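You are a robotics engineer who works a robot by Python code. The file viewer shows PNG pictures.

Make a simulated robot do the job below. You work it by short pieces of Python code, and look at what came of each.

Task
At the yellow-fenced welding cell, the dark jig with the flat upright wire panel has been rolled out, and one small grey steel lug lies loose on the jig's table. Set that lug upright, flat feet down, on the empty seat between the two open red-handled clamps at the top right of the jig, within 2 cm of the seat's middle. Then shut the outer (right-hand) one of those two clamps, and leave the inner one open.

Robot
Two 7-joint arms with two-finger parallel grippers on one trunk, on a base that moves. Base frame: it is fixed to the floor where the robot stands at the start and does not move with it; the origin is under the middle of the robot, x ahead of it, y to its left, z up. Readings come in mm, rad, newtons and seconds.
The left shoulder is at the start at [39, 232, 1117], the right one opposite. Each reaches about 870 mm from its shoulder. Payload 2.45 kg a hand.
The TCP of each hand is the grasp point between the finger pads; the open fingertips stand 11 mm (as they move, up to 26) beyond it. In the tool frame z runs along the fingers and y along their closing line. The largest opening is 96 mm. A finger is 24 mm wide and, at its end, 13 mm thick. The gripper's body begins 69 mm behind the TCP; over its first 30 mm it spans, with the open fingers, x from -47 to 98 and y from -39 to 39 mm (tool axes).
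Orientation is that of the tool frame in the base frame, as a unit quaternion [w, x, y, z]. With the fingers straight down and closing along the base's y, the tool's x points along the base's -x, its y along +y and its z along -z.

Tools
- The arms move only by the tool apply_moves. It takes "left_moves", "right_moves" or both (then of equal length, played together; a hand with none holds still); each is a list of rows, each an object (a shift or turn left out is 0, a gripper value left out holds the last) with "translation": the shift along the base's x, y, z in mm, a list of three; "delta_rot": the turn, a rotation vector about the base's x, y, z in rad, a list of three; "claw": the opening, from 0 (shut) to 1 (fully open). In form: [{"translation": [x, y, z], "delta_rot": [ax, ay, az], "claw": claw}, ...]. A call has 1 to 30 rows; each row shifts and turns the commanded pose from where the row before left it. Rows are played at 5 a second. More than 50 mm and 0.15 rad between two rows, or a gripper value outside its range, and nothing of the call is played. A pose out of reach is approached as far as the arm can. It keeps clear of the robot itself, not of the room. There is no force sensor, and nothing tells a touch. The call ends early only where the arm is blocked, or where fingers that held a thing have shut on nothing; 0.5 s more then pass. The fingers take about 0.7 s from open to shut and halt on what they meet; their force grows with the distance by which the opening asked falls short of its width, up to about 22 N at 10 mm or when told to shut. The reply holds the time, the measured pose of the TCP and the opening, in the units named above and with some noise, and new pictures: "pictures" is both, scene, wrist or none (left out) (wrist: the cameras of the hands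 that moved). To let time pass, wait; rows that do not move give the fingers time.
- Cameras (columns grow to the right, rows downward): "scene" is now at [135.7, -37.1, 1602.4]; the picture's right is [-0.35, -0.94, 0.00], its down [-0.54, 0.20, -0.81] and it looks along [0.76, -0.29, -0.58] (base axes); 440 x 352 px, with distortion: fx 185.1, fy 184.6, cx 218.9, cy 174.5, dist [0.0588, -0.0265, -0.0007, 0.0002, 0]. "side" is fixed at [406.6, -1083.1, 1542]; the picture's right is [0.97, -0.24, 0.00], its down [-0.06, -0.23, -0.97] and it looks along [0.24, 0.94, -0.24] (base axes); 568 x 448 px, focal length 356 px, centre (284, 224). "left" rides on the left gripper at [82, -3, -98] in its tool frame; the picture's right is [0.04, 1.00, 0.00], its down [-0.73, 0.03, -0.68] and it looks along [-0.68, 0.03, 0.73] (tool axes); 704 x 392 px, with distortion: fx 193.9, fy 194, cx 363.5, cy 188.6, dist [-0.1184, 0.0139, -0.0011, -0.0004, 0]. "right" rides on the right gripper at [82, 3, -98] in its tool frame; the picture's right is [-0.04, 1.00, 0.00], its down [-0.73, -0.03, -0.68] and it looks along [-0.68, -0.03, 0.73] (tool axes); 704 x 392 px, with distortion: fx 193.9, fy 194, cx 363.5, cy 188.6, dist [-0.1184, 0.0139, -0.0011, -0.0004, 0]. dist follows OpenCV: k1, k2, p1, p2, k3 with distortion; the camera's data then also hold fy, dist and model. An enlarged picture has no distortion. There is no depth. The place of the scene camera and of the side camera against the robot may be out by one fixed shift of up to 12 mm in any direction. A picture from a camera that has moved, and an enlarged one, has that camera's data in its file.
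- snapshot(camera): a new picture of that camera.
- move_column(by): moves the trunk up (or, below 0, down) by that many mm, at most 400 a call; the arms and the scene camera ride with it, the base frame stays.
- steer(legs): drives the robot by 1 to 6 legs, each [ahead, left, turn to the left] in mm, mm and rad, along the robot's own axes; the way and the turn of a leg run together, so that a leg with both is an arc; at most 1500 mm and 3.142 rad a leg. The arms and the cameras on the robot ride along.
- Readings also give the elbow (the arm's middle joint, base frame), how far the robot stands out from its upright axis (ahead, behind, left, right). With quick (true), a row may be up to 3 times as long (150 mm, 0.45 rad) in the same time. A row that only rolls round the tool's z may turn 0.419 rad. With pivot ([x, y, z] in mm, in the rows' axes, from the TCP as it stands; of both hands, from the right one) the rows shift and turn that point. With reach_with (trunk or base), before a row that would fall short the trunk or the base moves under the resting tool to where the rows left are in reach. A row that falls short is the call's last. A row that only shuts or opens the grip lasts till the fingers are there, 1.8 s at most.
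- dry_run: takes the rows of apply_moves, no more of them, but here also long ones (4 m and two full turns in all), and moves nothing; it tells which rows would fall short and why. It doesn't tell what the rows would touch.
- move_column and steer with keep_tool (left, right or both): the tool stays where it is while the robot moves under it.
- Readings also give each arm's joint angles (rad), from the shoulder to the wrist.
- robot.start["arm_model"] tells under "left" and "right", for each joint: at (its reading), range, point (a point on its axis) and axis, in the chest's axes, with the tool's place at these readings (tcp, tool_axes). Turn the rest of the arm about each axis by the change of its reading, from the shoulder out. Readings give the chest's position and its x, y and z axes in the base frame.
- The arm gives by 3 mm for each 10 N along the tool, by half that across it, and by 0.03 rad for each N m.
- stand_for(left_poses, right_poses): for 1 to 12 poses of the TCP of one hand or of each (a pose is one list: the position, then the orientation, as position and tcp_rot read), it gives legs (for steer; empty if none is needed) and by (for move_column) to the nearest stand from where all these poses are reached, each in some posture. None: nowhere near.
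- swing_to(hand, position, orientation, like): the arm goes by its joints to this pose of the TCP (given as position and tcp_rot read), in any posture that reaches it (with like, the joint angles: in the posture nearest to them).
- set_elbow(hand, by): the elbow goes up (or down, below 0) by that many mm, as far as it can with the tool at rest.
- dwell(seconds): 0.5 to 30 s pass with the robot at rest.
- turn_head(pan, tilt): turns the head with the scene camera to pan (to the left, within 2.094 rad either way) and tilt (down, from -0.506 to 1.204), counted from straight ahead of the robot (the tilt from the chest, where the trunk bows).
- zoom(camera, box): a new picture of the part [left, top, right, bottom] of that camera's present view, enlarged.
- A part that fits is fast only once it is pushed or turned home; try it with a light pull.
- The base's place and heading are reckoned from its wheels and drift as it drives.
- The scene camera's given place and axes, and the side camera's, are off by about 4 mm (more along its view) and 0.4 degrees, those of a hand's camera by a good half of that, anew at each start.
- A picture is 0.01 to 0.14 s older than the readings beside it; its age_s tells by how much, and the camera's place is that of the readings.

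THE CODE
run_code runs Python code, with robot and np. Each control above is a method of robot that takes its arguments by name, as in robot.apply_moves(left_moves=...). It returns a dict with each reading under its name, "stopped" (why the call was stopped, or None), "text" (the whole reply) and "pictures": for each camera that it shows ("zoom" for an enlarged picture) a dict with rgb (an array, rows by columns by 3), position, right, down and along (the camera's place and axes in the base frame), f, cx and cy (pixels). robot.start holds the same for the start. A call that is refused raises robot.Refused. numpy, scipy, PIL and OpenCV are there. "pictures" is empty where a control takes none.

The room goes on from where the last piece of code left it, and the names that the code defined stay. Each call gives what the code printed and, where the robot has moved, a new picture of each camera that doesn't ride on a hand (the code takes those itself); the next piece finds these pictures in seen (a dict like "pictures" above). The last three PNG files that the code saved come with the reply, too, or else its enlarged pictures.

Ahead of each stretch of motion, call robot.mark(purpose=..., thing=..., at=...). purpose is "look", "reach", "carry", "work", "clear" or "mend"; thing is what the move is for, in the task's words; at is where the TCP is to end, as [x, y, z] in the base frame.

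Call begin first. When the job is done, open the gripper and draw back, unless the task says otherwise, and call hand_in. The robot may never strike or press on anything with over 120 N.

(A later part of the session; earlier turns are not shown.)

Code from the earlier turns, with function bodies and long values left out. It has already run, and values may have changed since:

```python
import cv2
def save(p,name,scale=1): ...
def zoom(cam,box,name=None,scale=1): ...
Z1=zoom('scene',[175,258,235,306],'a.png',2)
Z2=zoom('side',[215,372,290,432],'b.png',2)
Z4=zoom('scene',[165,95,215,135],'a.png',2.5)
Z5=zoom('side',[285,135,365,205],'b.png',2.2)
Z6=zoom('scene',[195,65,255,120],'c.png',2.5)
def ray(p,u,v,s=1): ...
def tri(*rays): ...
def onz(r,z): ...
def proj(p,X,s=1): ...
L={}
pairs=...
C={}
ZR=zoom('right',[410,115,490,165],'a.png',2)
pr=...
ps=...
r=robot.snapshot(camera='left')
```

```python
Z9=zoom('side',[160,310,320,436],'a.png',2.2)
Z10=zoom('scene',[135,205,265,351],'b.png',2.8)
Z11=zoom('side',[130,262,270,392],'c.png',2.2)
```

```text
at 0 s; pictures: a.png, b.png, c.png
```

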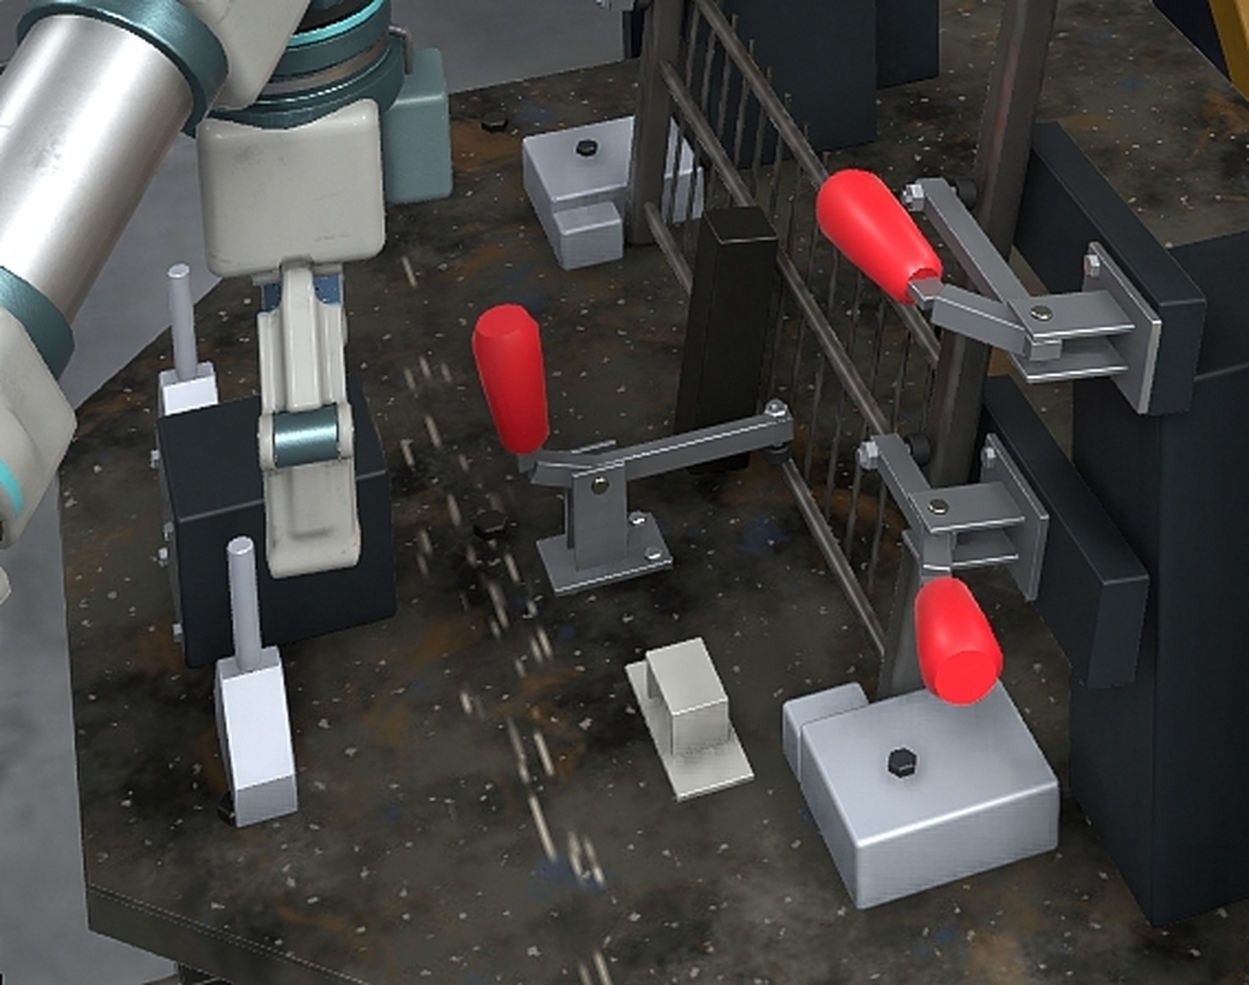

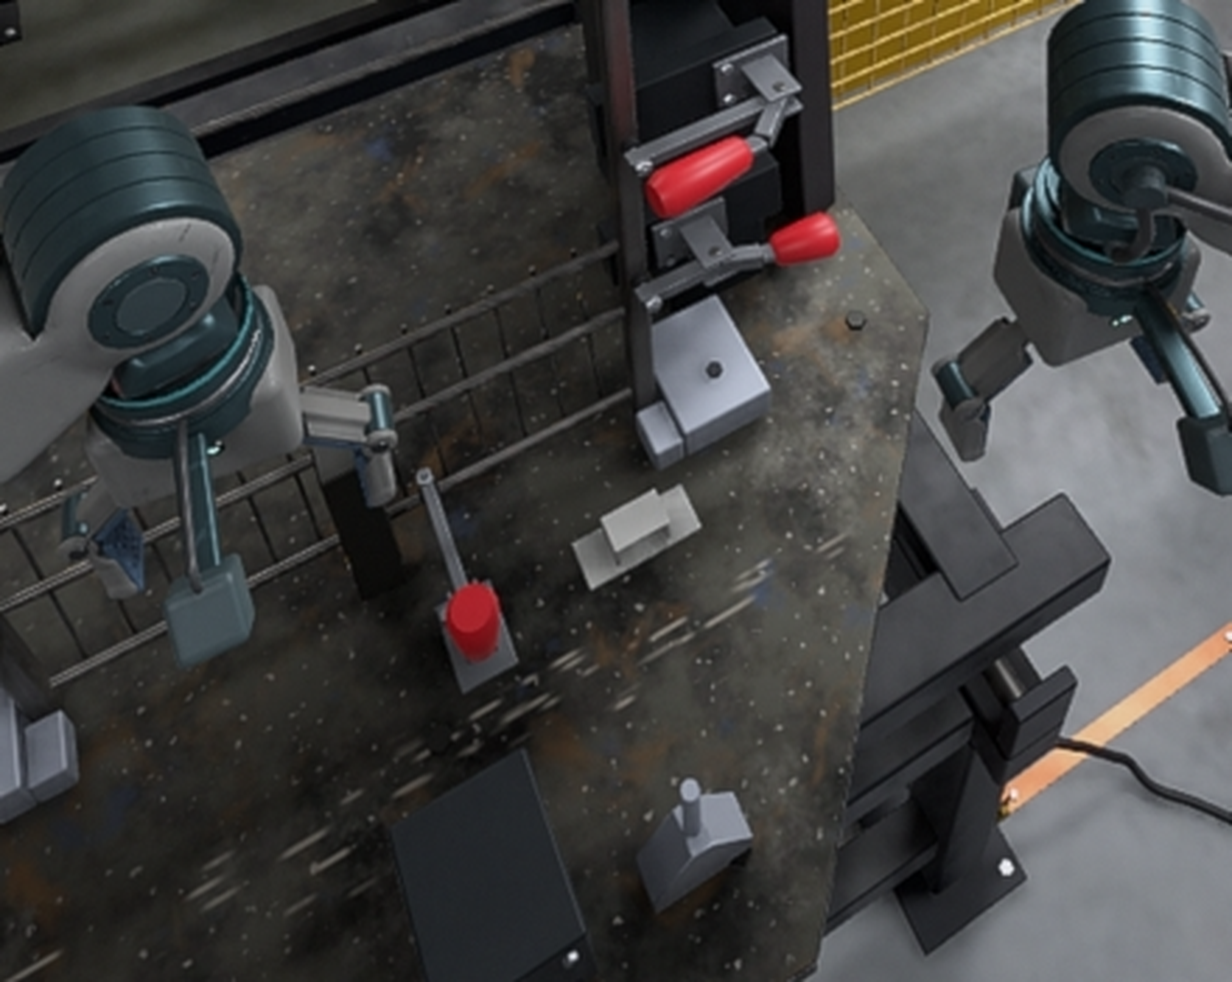

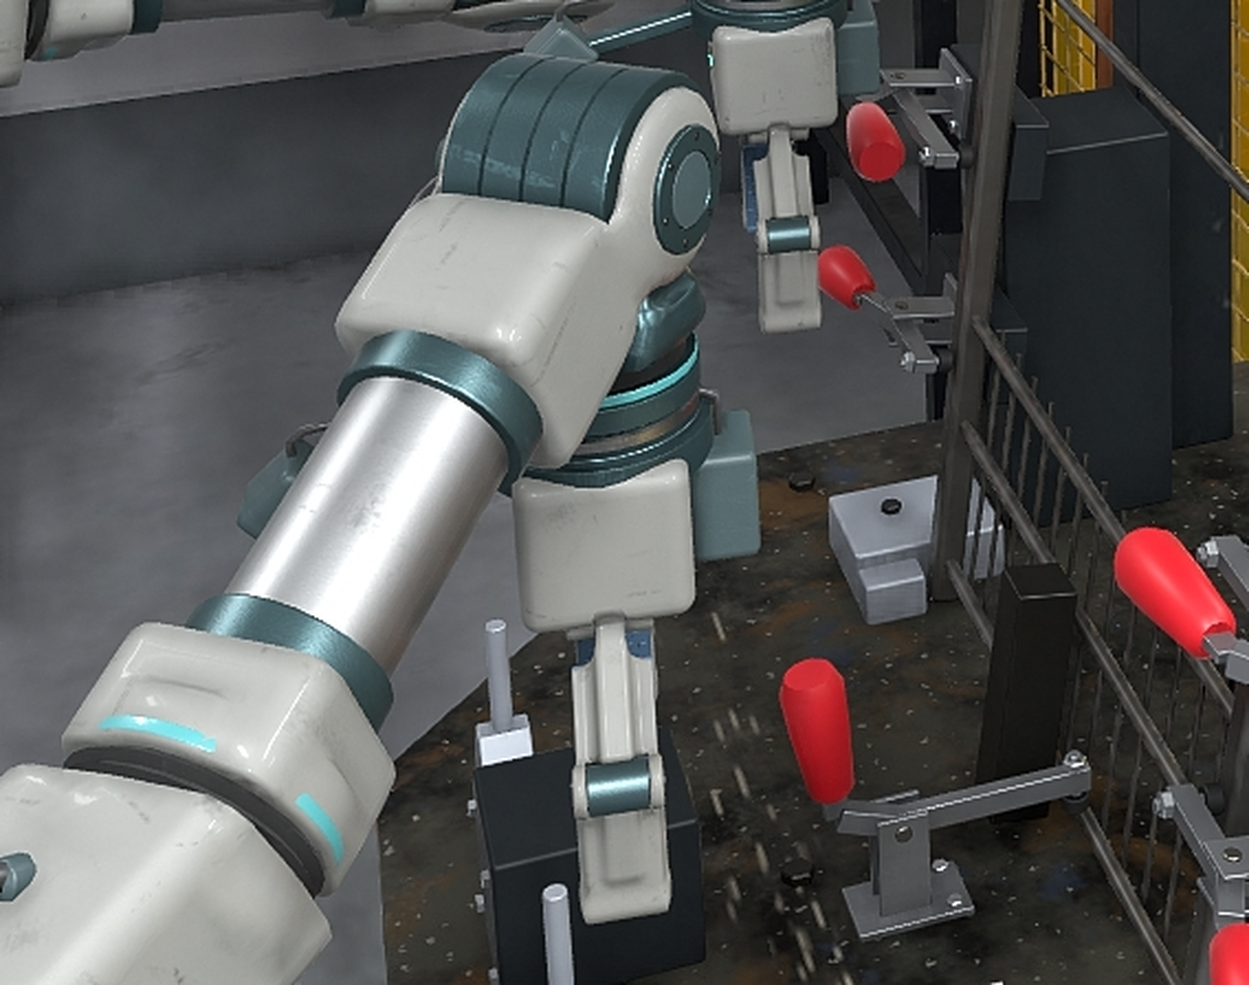

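```python
pairs={'pin top':((690,790),(241,544)),'mid handle top':((472,606),(504,321)),'upper handle Lend':((655,197),(840,193)),'upper handle Rend':((748,155),(925,283)),'lower handle end':((833,235),(965,677)),'lower nut':((652,303),(868,456)),'box corner':((527,752),(386,472)),'mid arm tip':((424,476),(776,409))}
O={}
for k,(a,b) in pairs.items():
    O[k],e=tri(ray(Z10,*a,2.8),ray(Z9,*b,2.2)); print(k,O[k],e)
print('table corner',onz(ray(Z9,88,886,2.2),714), onz(ray(Z9,58,470,2.2),714), onz(ray(Z10,925,318,2.8),714))
from scipy.spatial.transform import Rotation as R, Slerp
from scipy.optimize import least_squares
AM=robot.start['arm_model']
def fk(q,side='right',chest=None,axes=None):
    m=AM[side]; T=np.eye(4); pts=[]
    for i in range(7):
        p=np.array(m['point'][i]); a=np.array(m['axis'][i]); a=a/np.linalg.norm(a)
        pts.append(T[:3,:3]@p+T[:3,3])
        Ri=R.from_rotvec(a*(q[i]-m['at'][i])).as_matrix(); Ti=np.eye(4); Ti[:3,:3]=Ri; Ti[:3,3]=p-Ri@p
        T=T@Ti
    tcp=T[:3,:3]@np.array(m['tcp'])+T[:3,3]; Rt=T[:3,:3]@np.array(m['tool_axes']).T
    A=np.array(axes).T; c=np.array(chest)
    return A@tcp+c, A@Rt, np.array([A@p+c for p in pts])
st=robot.start
print(fk(st['right_joint angles'],'right',st['chest position'],st['chest axes']))
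yaw=np.radians(8.1)
JX=np.array([np.cos(yaw),np.sin(yaw),0]);JY=np.array([-np.sin(yaw),np.cos(yaw),0]);JZ=np.array([0,0,1.])
def tool(t,flip,yaw=yaw):
    t=np.radians(t); z=np.array([np.sin(t),0,-np.cos(t)]); y=np.array([0,-1. if flip else 1.,0]); x=np.cross(y,z)
    return R.from_euler('z',yaw)*R.from_matrix(np.c_[x,y,z])
def q4(r):
    x,y,z,w=r.as_quat(); return [float(w),float(x),float(y),float(z)]
def fromq(q): return R.from_quat([q[1],q[2],q[3],q[0]])
for flip,t in ((0,15),(0,20),(0,25),(1,20),(1,30),(1,40)):
    for nm,P in (('pick',[525,-112,745]),('place',[719,-159,1450])):
        r=robot.stand_for(right_poses=[P+q4(tool(t,flip))]); print(flip,t,nm,r['text'])
```

```text
pin top [360.7 -94.1 817.5] [2.1, 2.1]
mid handle top [471.4  -8.5 844.2] [2.0, 2.0]
upper handle Lend [ 590.9 -154.5  974.3] [2.8, 2.8]
upper handle Rend [ 607.  -216.9  969.9] [0.2, 0.2]
lower handle end [ 607.7 -279.5  855.9] [1.6, 1.6]
lower nut [ 601.4 -150.7  855.4] [2.6, 2.6]
box corner [417.3 -20.  786.7] [0.9, 0.9]
mid arm tip [591.4   8.8 768.9] [1.7, 1.7]
table corner [ 296.2 -142.6  714. ] [268.7 120.5 714. ] [ 608.5 -361.2  714. ]
(array([ 391.8, -295. , 1001.2]), array([[-1., -0.,  0.],
       [-0.,  1., -0.],
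       [-0., -0., -1.]]), array([[  39.3, -162.1, 1116.6],
       [  39.4, -233.1, 1116.6],
       [  85.3, -323.5, 1099.2],
       [ 218.3, -523.9, 1070.5],
       [ 291. , -461.8, 1116.1],
       [ 391.1, -294.6, 1207.8],
       [ 391.3, -294.7, 1152.8]]))
0 15 pick legs: []
by: 0.0
0 15 place legs: [[75.0, -150.0, 0.0], [0.0, 0.0, 1.047]]
by: 200.0
0 20 pick legs: []
by: 0.0
0 20 place legs: [[75.0, -75.0, 0.0], [0.0, 0.0, 0.524]]
by: 200.0
0 25 pick legs: []
by: 0.0
0 25 place legs: [[75.0, -75.0, 0.0], [0.0, 0.0, 0.524]]
by: 200.0
1 20 pick legs: []
by: 0.0
1 20 place legs: [[75.0, -75.0, 0.0], [0.0, 0.0, 0.524]]
by: 200.0
1 30 pick legs: []
by: 0.0
1 30 place legs: [[75.0, -75.0, 0.0], [0.0, 0.0, 0.524]]
by: 200.0
1 40 pick legs: []
by: 0.0
1 40 place legs: [[75.0, 0.0, 0.0], [0.0, 0.0, 0.262]]
by: 200.0
at 0 s; pictures: scene, side
```

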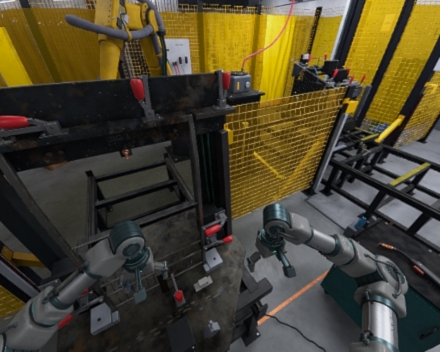

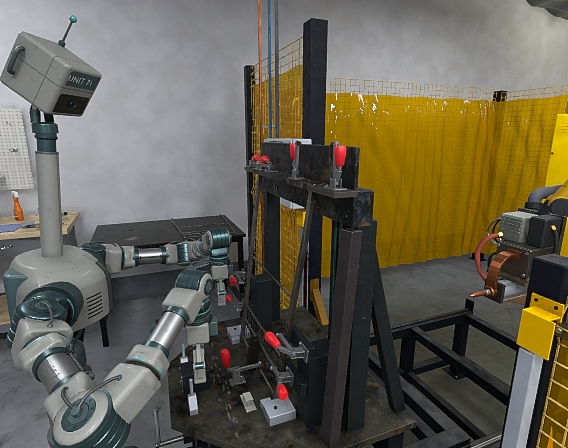

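```python
for flip,t in ((0,30),(0,35),(0,40),(0,45),(1,45),(1,50),(1,55),(1,60)):
    for nm,P in (('pick',[525,-112,745]),('place',[719,-159,1450]),('above',[715,-159,1475])):
        r=robot.stand_for(right_poses=[P+q4(tool(t,flip))]); print(flip,t,nm,r['text'].replace('\n',' '))
P0=np.array(st['right_position']);R0=fromq(st['right_tcp_rot'])
for flip,t in ((0,30),(1,40),(1,50)):
    r=robot.dry_run(right_moves=[{'translation':list(np.array([719,-159,1450])-P0),'delta_rot':list((tool(t,flip)*R0.inv()).as_rotvec())}]); print(flip,t,r['text'])
m=AM['right'];p=np.array(m['point']);print(np.linalg.norm(p[3]-p[1]),np.linalg.norm(p[5]-p[3]),np.linalg.norm(np.array(m['tcp'])-p[5]))
Z12=zoom('side',[0,230,260,448],'a.png',2.2)
Z13=zoom('left',[230,0,480,120],'b.png',2)
Z14=zoom('right',[300,0,560,120],'c.png',2)
```

```text
0 30 pick legs: [] by: 0.0
0 30 place legs: [[75.0, -75.0, 0.0], [0.0, 0.0, 0.524]] by: 200.0
0 30 above legs: [[75.0, -75.0, 0.0], [0.0, 0.0, 0.524]] by: 200.0
0 35 pick legs: [] by: 0.0
0 35 place legs: [[75.0, 0.0, 0.0], [0.0, 0.0, 0.262]] by: 200.0
0 35 above legs: [[75.0, -75.0, 0.0], [0.0, 0.0, 0.524]] by: 200.0
0 40 pick legs: [] by: 0.0
0 40 place legs: [[75.0, 0.0, 0.0], [0.0, 0.0, 0.262]] by: 200.0
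0 40 above legs: [[75.0, 0.0, 0.0], [0.0, 0.0, 0.262]] by: 200.0
0 45 pick legs: [] by: 0.0
0 45 place legs: [[75.0, 0.0, 0.0], [0.0, 0.0, 0.262]] by: 200.0
0 45 above legs: [[75.0, 0.0, 0.0], [0.0, 0.0, 0.262]] by: 200.0
1 45 pick legs: [] by: 0.0
1 45 place legs: [[75.0, 0.0, 0.0], [0.0, 0.0, 0.262]] by: 200.0
1 45 above legs: [[75.0, 0.0, 0.0], [0.0, 0.0, 0.262]] by: 200.0
1 50 pick legs: [] by: 0.0
1 50 place legs: [[75.0, 0.0, 0.0]] by: 200.0
1 50 above legs: [[75.0, 0.0, 0.0], [0.0, 0.0, 0.262]] by: 200.0
1 55 pick legs: [] by: 0.0
1 55 place legs: [[75.0, 0.0, 0.0]] by: 200.0
1 55 above legs: [[75.0, 0.0, 0.0]] by: 200.0
1 60 pick legs: [] by: 0.0
1 60 place legs: [[75.0, 0.0, 0.0]] by: 200.0
1 60 above legs: [[75.0, 0.0, 0.0]] by: 200.0
0 30 right hand would fall short: row 1 (row 1: joint 7 at its end (1 is at the shoulder); short by 144.0 mm and 0.122 rad; the last pose is in reach with the trunk moved by 250.0 mm; with reach_with the robot looks for a place from which the rows are in reach)
1 40 right hand would fall short: row 1 (row 1: the arm is stretched; short by 98.0 mm and 0.506 rad; the last pose is in reach with the trunk moved by 150.0 mm; with reach_with the robot looks for a place from which the rows are in reach)
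1 50 right hand would fall short: row 1 (row 1: the arm is stretched; short by 49.0 mm and 0.262 rad; the last pose is in reach with the trunk moved by 200.0 mm; with reach_with the robot looks for a place from which the rows are in reach)
344.5392285357359 318.23514890721924 206.56120158442147
at 0 s; pictures: scene, side, a.png, b.png, c.png
```

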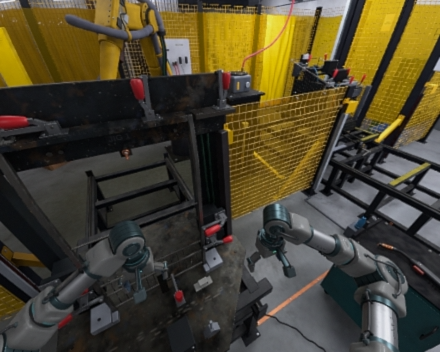

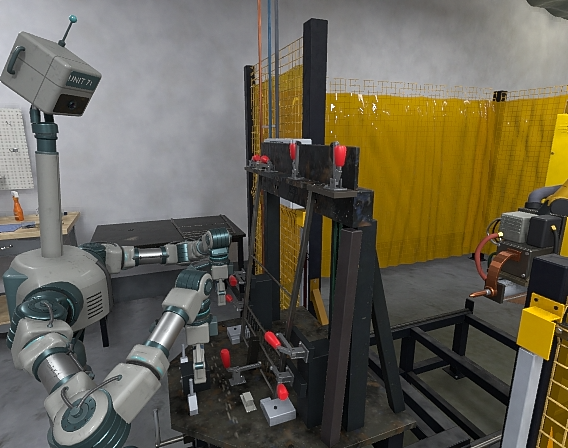

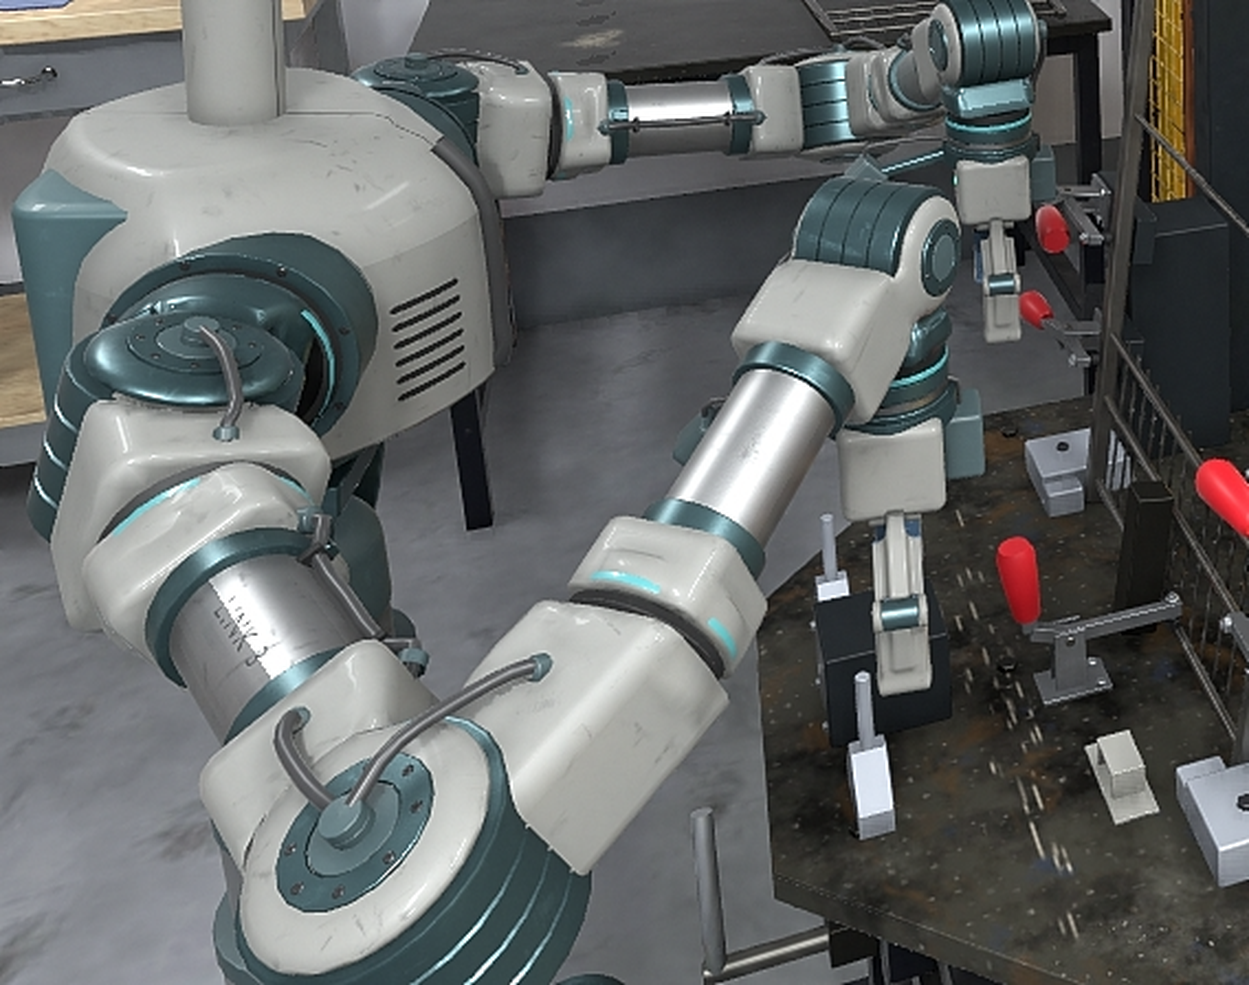

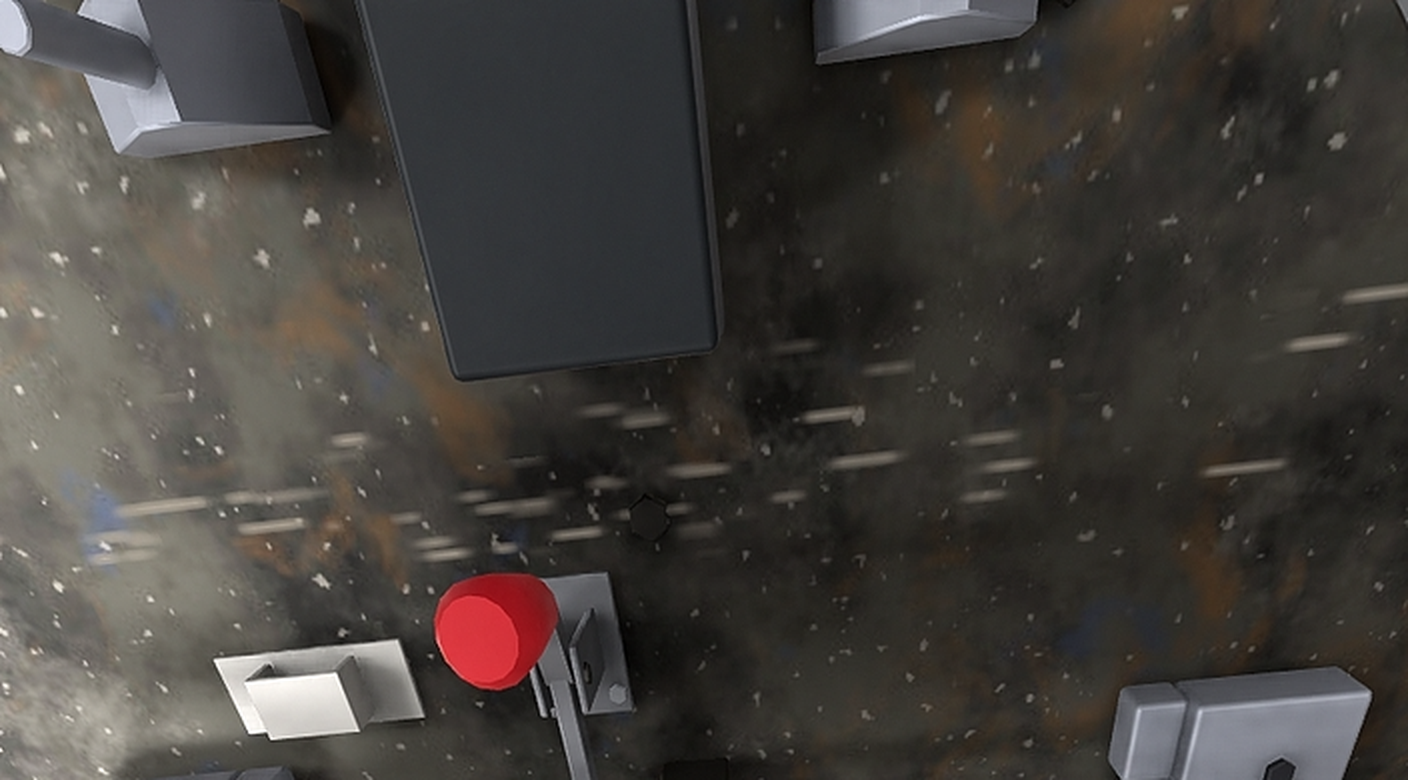

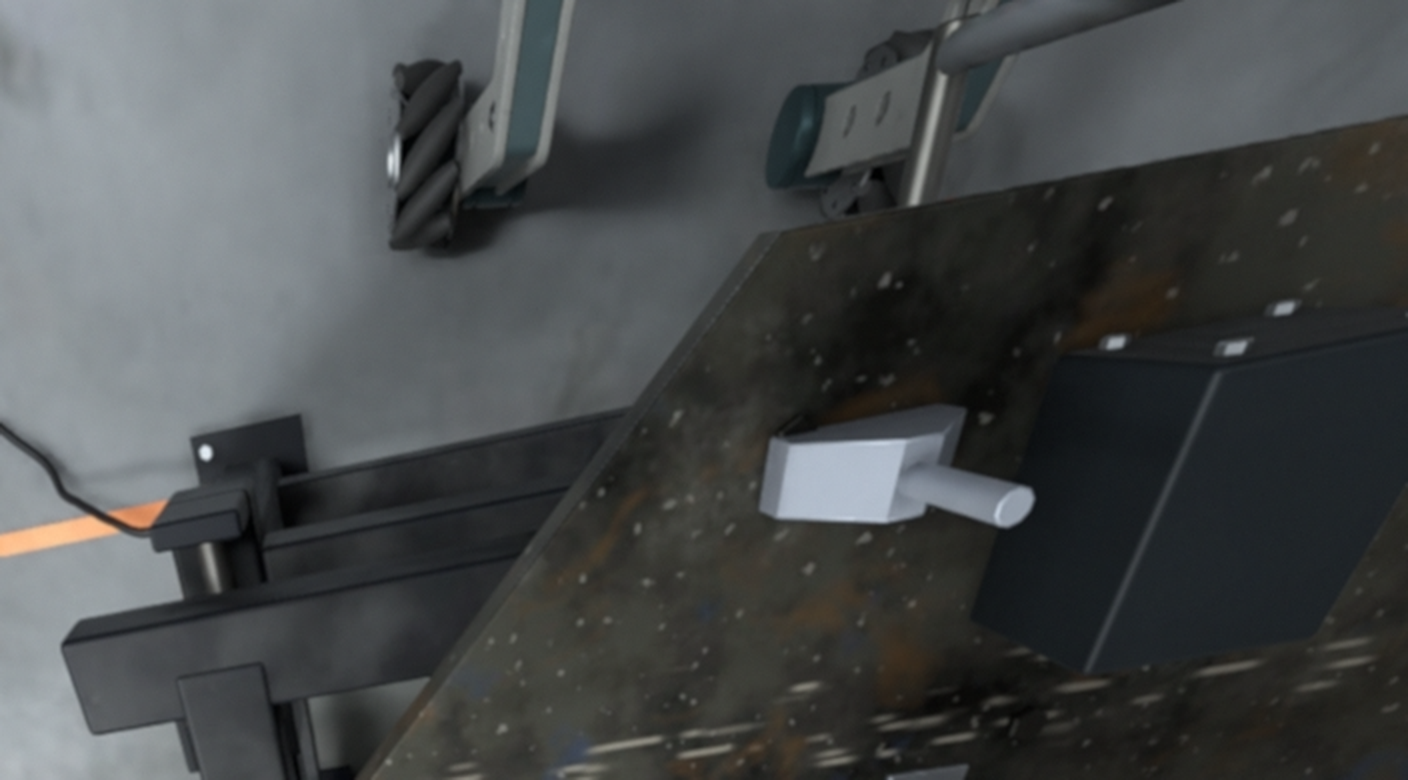

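```python
from scipy.interpolate import CubicSpline
state=dict(st)
def upd(r):
    global state
    state=r
    print('stopped:',r['stopped'],'t',r['time_s'],'P',np.array(r['right_position']),'w',r['right_width'],'q',r['right_joint angles'],'elbow',r['right_elbow'],'chest',r['chest position'])
    return r
def cur(): return np.array(state['right_position'],float),fromq(state['right_tcp_rot'])
def rows_from(P0,R0,Ps,Rs,claws=None):
    rows=[];p=np.array(P0,float);r=R0
    for i,(P,Rr) in enumerate(zip(Ps,Rs)):
        row={'translation':[float(x) for x in (np.array(P)-p)],'delta_rot':[float(x) for x in (Rr*r.inv()).as_rotvec()]}
        if claws is not None and claws[i] is not None: row['claw']=float(claws[i])
        rows.append(row);p=np.array(P,float);r=Rr
    return rows
def ease(n,a=0.25):
    # trapezoid speed profile
    t=(np.arange(n)+0.5)/n; v=np.minimum(1,np.minimum(t/a,(1-t)/a)); s=np.cumsum(v); return s/s[-1]
def bez(ctrl,s):
    c=[np.array(x,float) for x in ctrl]
    while len(c)>1: c=[c[i]*(1-s)+c[i+1]*s for i in range(len(c)-1)]
    return c[0]
def lim(rows): return max(np.linalg.norm(r['translation']) for r in rows),max(np.linalg.norm(r['delta_rot']) for r in rows)
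RG=tool(40,1)
LUG=np.array([532.6,-111.5,737.5])
PRE=LUG+JX*(-42)+JZ*58
P0,R0=cur()
S=ease(27,0.18)
Rs=[R.from_euler('z',yaw*s)*R.from_euler('y',-np.radians(40)*s)*R.from_euler('z',-np.pi*s)*tool(0,0,0) for s in S]
print((Rs[-1]*RG.inv()).magnitude())
Ps=[bez([P0,[420,-230,960],PRE-JX*40+JZ*75,PRE],s) for s in S]
claws=[None]*27
for i in range(14,27): claws[i]=max(0.62,1-(i-13)*0.05)
rows1=rows_from(P0,R0,Ps,Rs,claws); print(lim(rows1),PRE)
print(robot.dry_run(right_moves=rows1)['text'])
for P,Rr in list(zip(Ps,Rs))[::3]: print(P,P+Rr.apply([98,0,-90]),P+Rr.apply([0,0,-206]))
```

```text
1.130976182278463e-16
(np.float64(14.505212733028717), np.float64(0.14023740823184833)) [ 491.  -117.4  795.5]
every row is in reach
[ 395.8 -294.6  997.7] [ 297.6 -293.2 1087.3] [ 395.2 -294.6 1203.7]
[ 401.1 -280.3  988.9] [ 301.  -258.6 1073.8] [ 390.4 -280.4 1194.6]
[ 411.6 -250.9  968.6] [ 319.7 -194.3 1046.4] [ 382.  -251.7 1172.4]
[ 423.1 -219.5  943.6] [ 352.4 -136.6 1020.1] [ 374.5 -221.8 1143.8]
[ 435.5 -188.9  915.6] [392.9 -93.8 998.3] [ 368.2 -193.4 1110.2]
[ 448.6 -161.2  885.3] [434.3 -70.2 981.3] [ 363.5 -168.6 1072.7]
[ 462.7 -138.6  853.8] [470.1 -67.8 966.2] [ 360.4 -149.5 1032.3]
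[ 477.5 -123.3  822.1] [495.6 -85.7 948.5] [ 359.3 -138.1  990.1]
[ 488.8 -117.8  799.7] [ 506.7 -109.6  931.3] [ 359.7 -135.9  959.2]
at 0 s; pictures: scene, side
```

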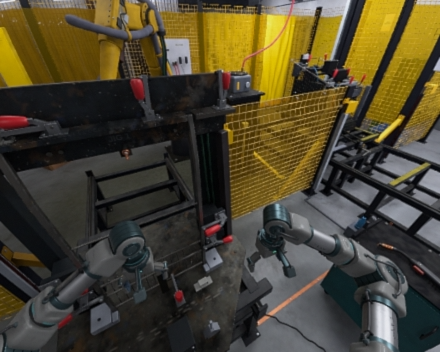

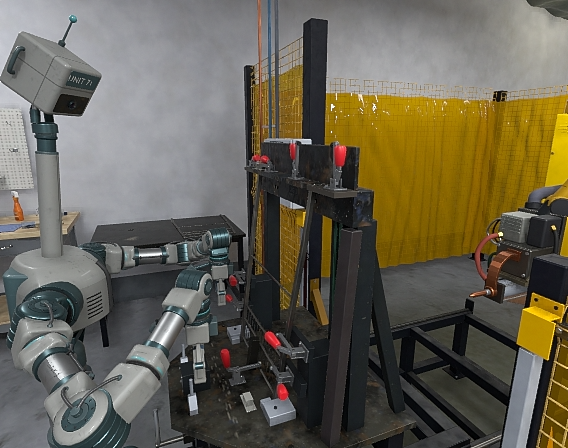

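```python
robot.mark(purpose='reach',thing='small grey steel lug',at=[525,-112.5,745])
r=upd(robot.apply_moves(right_moves=rows1,pictures='wrist'))
print((cur()[1]*RG.inv()).as_rotvec()*1000)
W1=r['pictures']['right']; save(W1,'a.png',2)
W1z=zoom('right',[280,130,450,225],'b.png',2)
Z15=zoom('side',[180,330,290,425],'c.png',2.2)
```

```text
stopped: None t 6.5 P [ 489.4 -117.   796.9] w 59.2 q [0.752, 0.656, -1.061, 2.157, -2.827, 1.473, 1.038] elbow [226.1, -421.5, 902.1] chest [23.7, -1.5, 1117.2]
[-2.9  4.3  0.4]
at 6 s; pictures: scene, side, a.png, b.png, c.png
```

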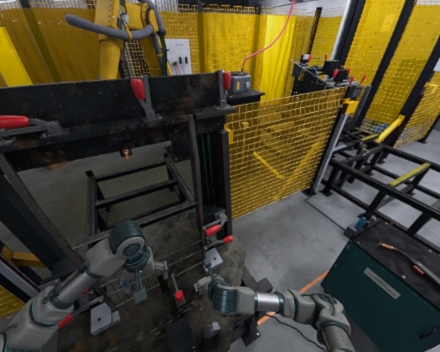

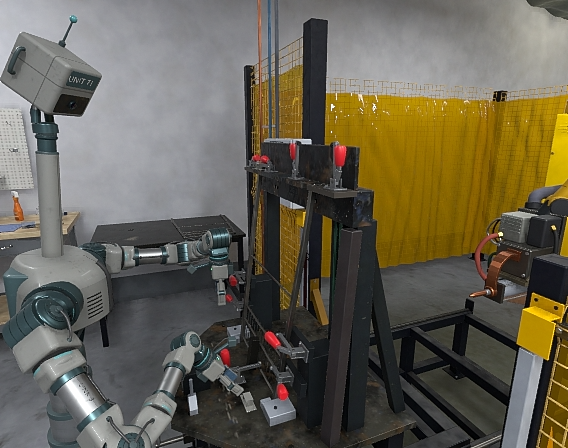

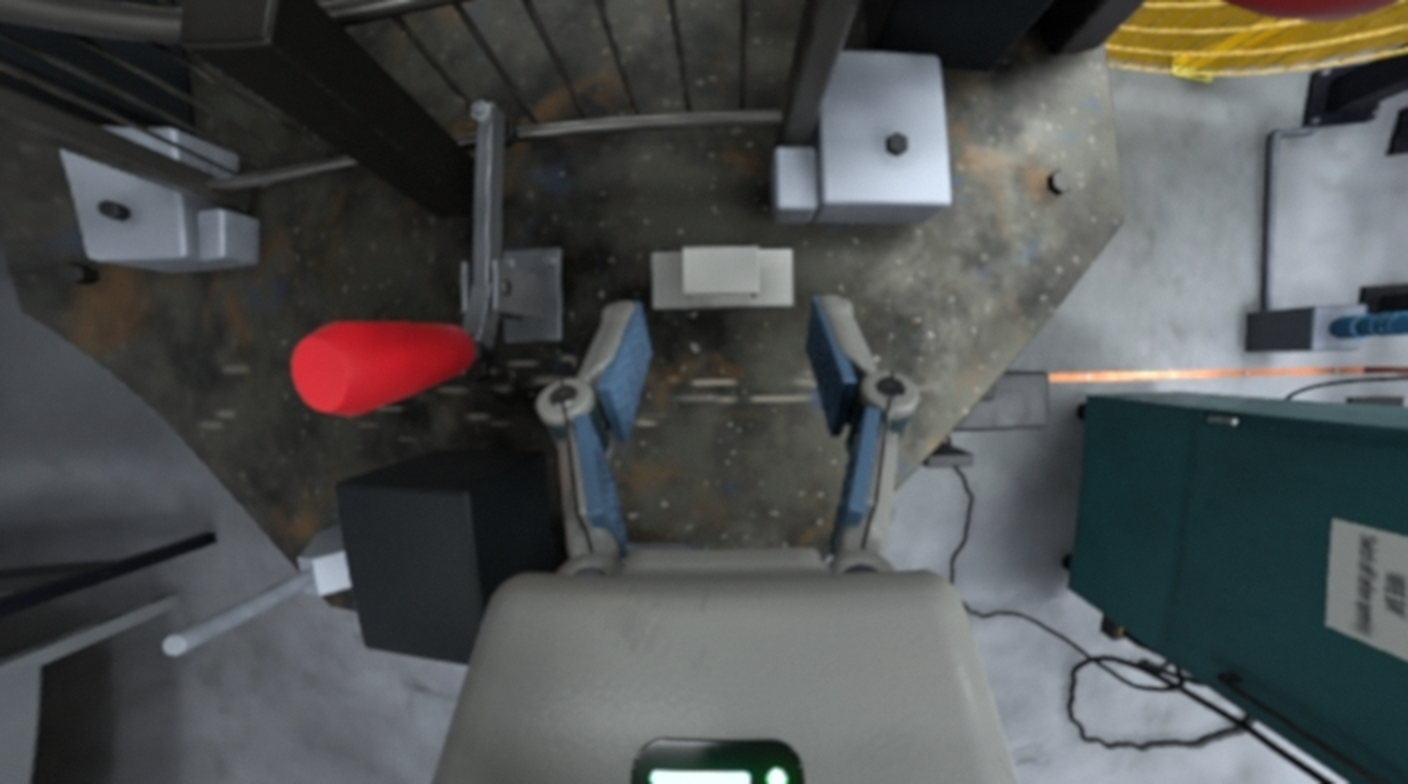

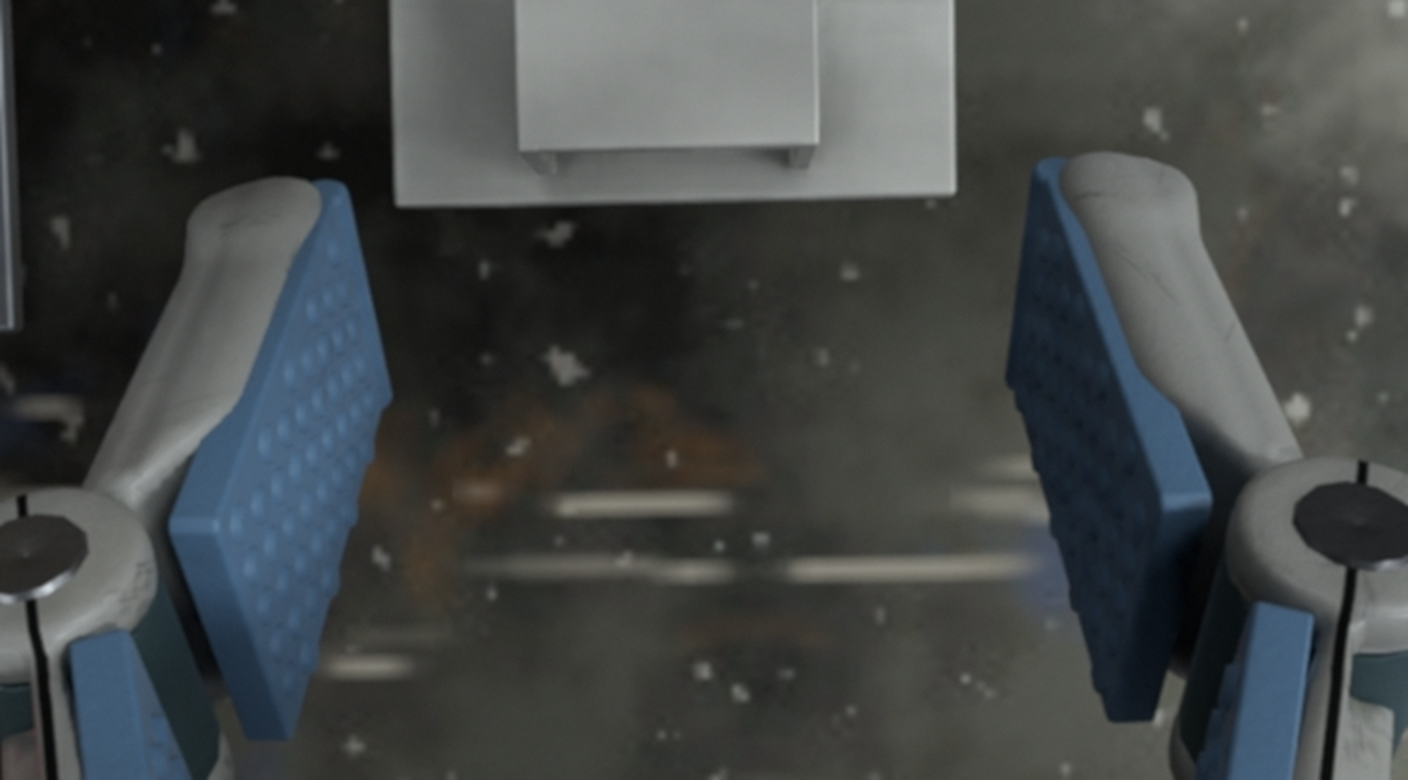

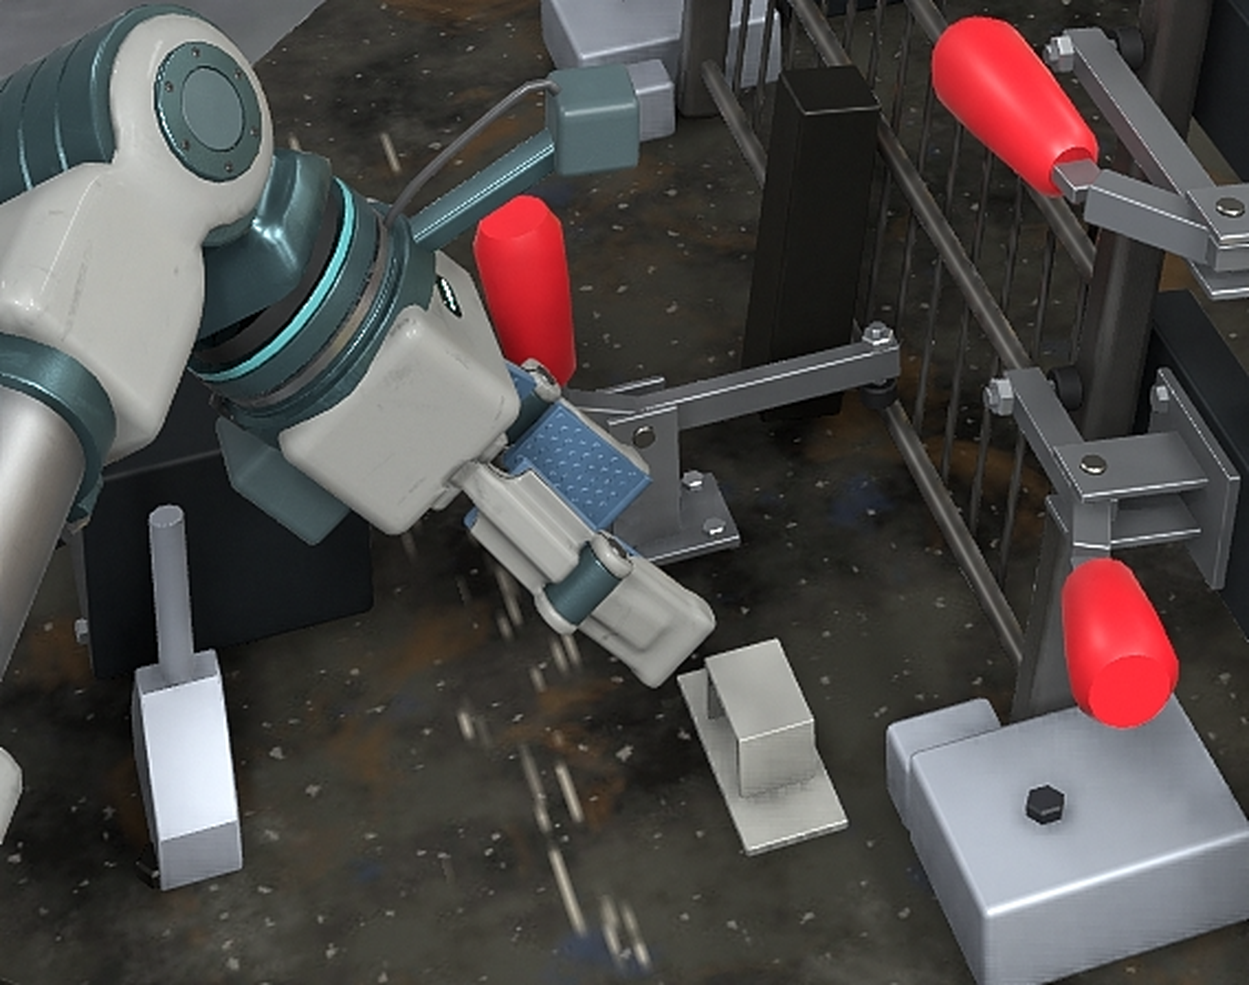

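```python
P,Rr=cur()
def totool(X): 
    P,Rr=cur(); return Rr.inv().apply(np.array(X)-P)
def onplane(r,p0,n):
    o,d=r; return o+d*((np.array(p0)-o)@n)/(d@n)
# left finger pad tip corners
for nm,a,b in (('tip up',(346,186),(651,480)),('tip low',(392,395),(600,531)),('root up',(216,525),(563,404))):
    X,e=tri(ray(W1z,*a,2),ray(Z15,*b,2.2)); print(nm,X,e,totool(X), totool(onplane(ray(Z15,*b,2.2),P+Rr.apply([0,-29.6,0]),Rr.apply([0,1,0]))))
for nm,a,b,c in (('top LF',(519,151),(706,659),pr['top LF']),('top RF',(819,143),(738,739),pr['top RF']),('base LF',(396,205),(679,679),pr['base LF']),('base RF',(956,191),(748,849),pr['base RF'])):
    print(nm,*tri(ray(W1z,*a,2),ray(Z15,*b,2.2)),*tri(ray(W1z,*a,2),ray(ZR,*c,2)))
G=np.array([524,-112.5,746.])
print(robot.dry_run(right_moves=[{'translation':list(G-P)}])['text'])
print(robot.dry_run(right_moves=[{'translation':list(G-P)},{'translation':[-30,-10,80]},{'translation':[-10,-40,200]},{'translation':[60,0,160]}])['text'])
```

```text
tip up [503.  -86.6 796.6] [0.6, 0.6] [ 13.5 -28.1  11.5] [ 12.6 -29.6  12.2]
tip low [486.2 -89.4 783.4] [0.2, 0.2] [ -8.  -27.9  10.8] [ -8.7 -29.6  11.9]
root up [477.2 -88.8 829.3] [0.8, 0.8] [ 14.5 -29.6 -30.1] [ 14.1 -29.6 -30.9]
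top LF [517.1 -91.1 732.7] [0.1, 0.1] [517.7 -93.1 737.6] [1.7, 1.7]
top RF [ 522.  -128.   732.8] [0.1, 0.1] [ 523.2 -129.2  735.6] [2.0, 2.0]
base LF [510.7 -71.6 711.1] [0.3, 0.3] [511.3 -74.2 717.6] [1.4, 1.4]
base RF [ 521.4 -148.4  710.9] [0.0, 0.0] [ 522.7 -149.4  713.1] [2.1, 2.1]
every row is in reach
every row is in reach
at 6 s; pictures: scene, side
```

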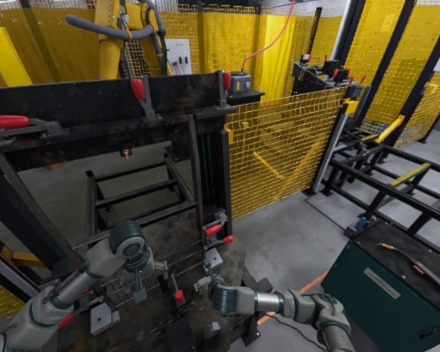

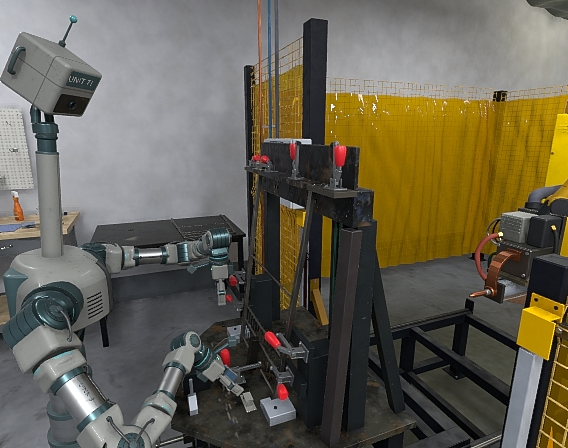

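```python
print('cam in tool',totool(W1['position']),totool(W1z['position']))
print('start cam in tool',fromq(st['right_tcp_rot']).inv().apply(ZR['position']-np.array(st['right_position'])))
f=fk(state['right_joint angles'],'right',state['chest position'],state['chest axes']); print('fk tcp in tool',totool(f[0]),'wrist',totool(f[2][5]))
Ps_,Rs_=np.array(st['right_position']),fromq(st['right_tcp_rot'])
for uv in ((275,577),(358,563),(310,437),(222,276),(378,255)):
    for yy in (-55,-61,-39):
        X=onplane(ray(Z9,*uv,2.2),Ps_+Rs_.apply([0,yy,0]),Rs_.apply([0,1,0])); print('open',uv,Rs_.inv().apply(X-Ps_),end=' ')
    print()
for uv in ((655,688),(716,625),(582,585),(400,535),(516,418)):
    for yy in (36,42,39):
        X=onplane(ray(Z15,*uv,2.2),P+Rr.apply([0,yy,0]),Rr.apply([0,1,0])); print('now',uv,totool(X),end=' ')
    print()
for uv,yy in (((346,186),-29.6),((392,395),-29.6),((216,525),-29.6),((290,738),-29.6),((1036,165),29.6),((1006,378),29.6),((1164,505),29.6),((1110,720),29.6)):
    print('wrist',uv,totool(onplane(ray(W1z,*uv,2),P+Rr.apply([0,yy,0]),Rr.apply([0,1,0]))))
```

```text
cam in tool [ 82.2   3.6 -99.4] [ 82.2   3.6 -99.4]
start cam in tool [ 83.1   2.5 -98.8]
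fk tcp in tool [-0.8 -0.7 -4.8] wrist [  -0.9   -0.7 -211.4]
open (275, 577) [ 15.4 -55.    6.4] open (275, 577) [ 15.2 -61.    1.9] open (275, 577) [ 16.  -39.   18.4] 
open (358, 563) [ -8.4 -55.    6. ] open (358, 563) [ -8.4 -61.    1.5] open (358, 563) [ -8.4 -39.   18. ] 
open (310, 437) [  3.1 -55.  -38.4] open (310, 437) [  3.  -61.  -42.6] open (310, 437) [  3.4 -39.  -27.4] 
open (222, 276) [ 24.6 -55.  -94.3] open (222, 276) [ 24.4 -61.  -97.9] open (222, 276) [ 25.4 -39.  -84.4] 
open (378, 255) [-18.8 -55.  -94.5] open (378, 255) [-18.7 -61.  -98.1] open (378, 255) [-19.  -39.  -84.7] 
now (655, 688) [-13.   36.   16.5] now (655, 688) [-10.9  42.   11.7] now (655, 688) [-11.9  39.   14.1] 
now (716, 625) [11.6 36.  16.5] now (716, 625) [13.5 42.  11.7] now (716, 625) [12.5 39.  14.1] 
now (582, 585) [ -2.4  36.  -28. ] now (582, 585) [ -0.4  42.  -32.5] now (582, 585) [ -1.4  39.  -30.2] 
now (400, 535) [-21.5  36.  -84.8] now (400, 535) [-19.4  42.  -88.9] now (400, 535) [-20.4  39.  -86.8] 
now (516, 418) [ 22.8  36.  -84.6] now (516, 418) [ 24.7  42.  -88.7] now (516, 418) [ 23.7  39.  -86.7] 
wrist (346, 186) [ 10.6 -29.6  17.4]
wrist (392, 395) [-13.1 -29.6  17.2]
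wrist (216, 525) [ 14.3 -29.6 -28.9]
wrist (290, 738) [ -7.6 -29.6 -28.9]
wrist (1036, 165) [13.  29.6 13. ]
wrist (1006, 378) [-10.7  29.6  14.1]
wrist (1164, 505) [ 16.6  29.6 -31.9]
wrist (1110, 720) [ -5.   29.6 -31.2]
at 6 s; pictures: none, as the robot has not moved
```

```python
W2=zoom('right',[215,15,555,205],'a.png',2)
W3=zoom('right',[20,110,330,340],'b.png',2)
W4=zoom('right',[245,110,485,310],'c.png',2)
```

```text
at 6 s; pictures: a.png, b.png, c.png
```

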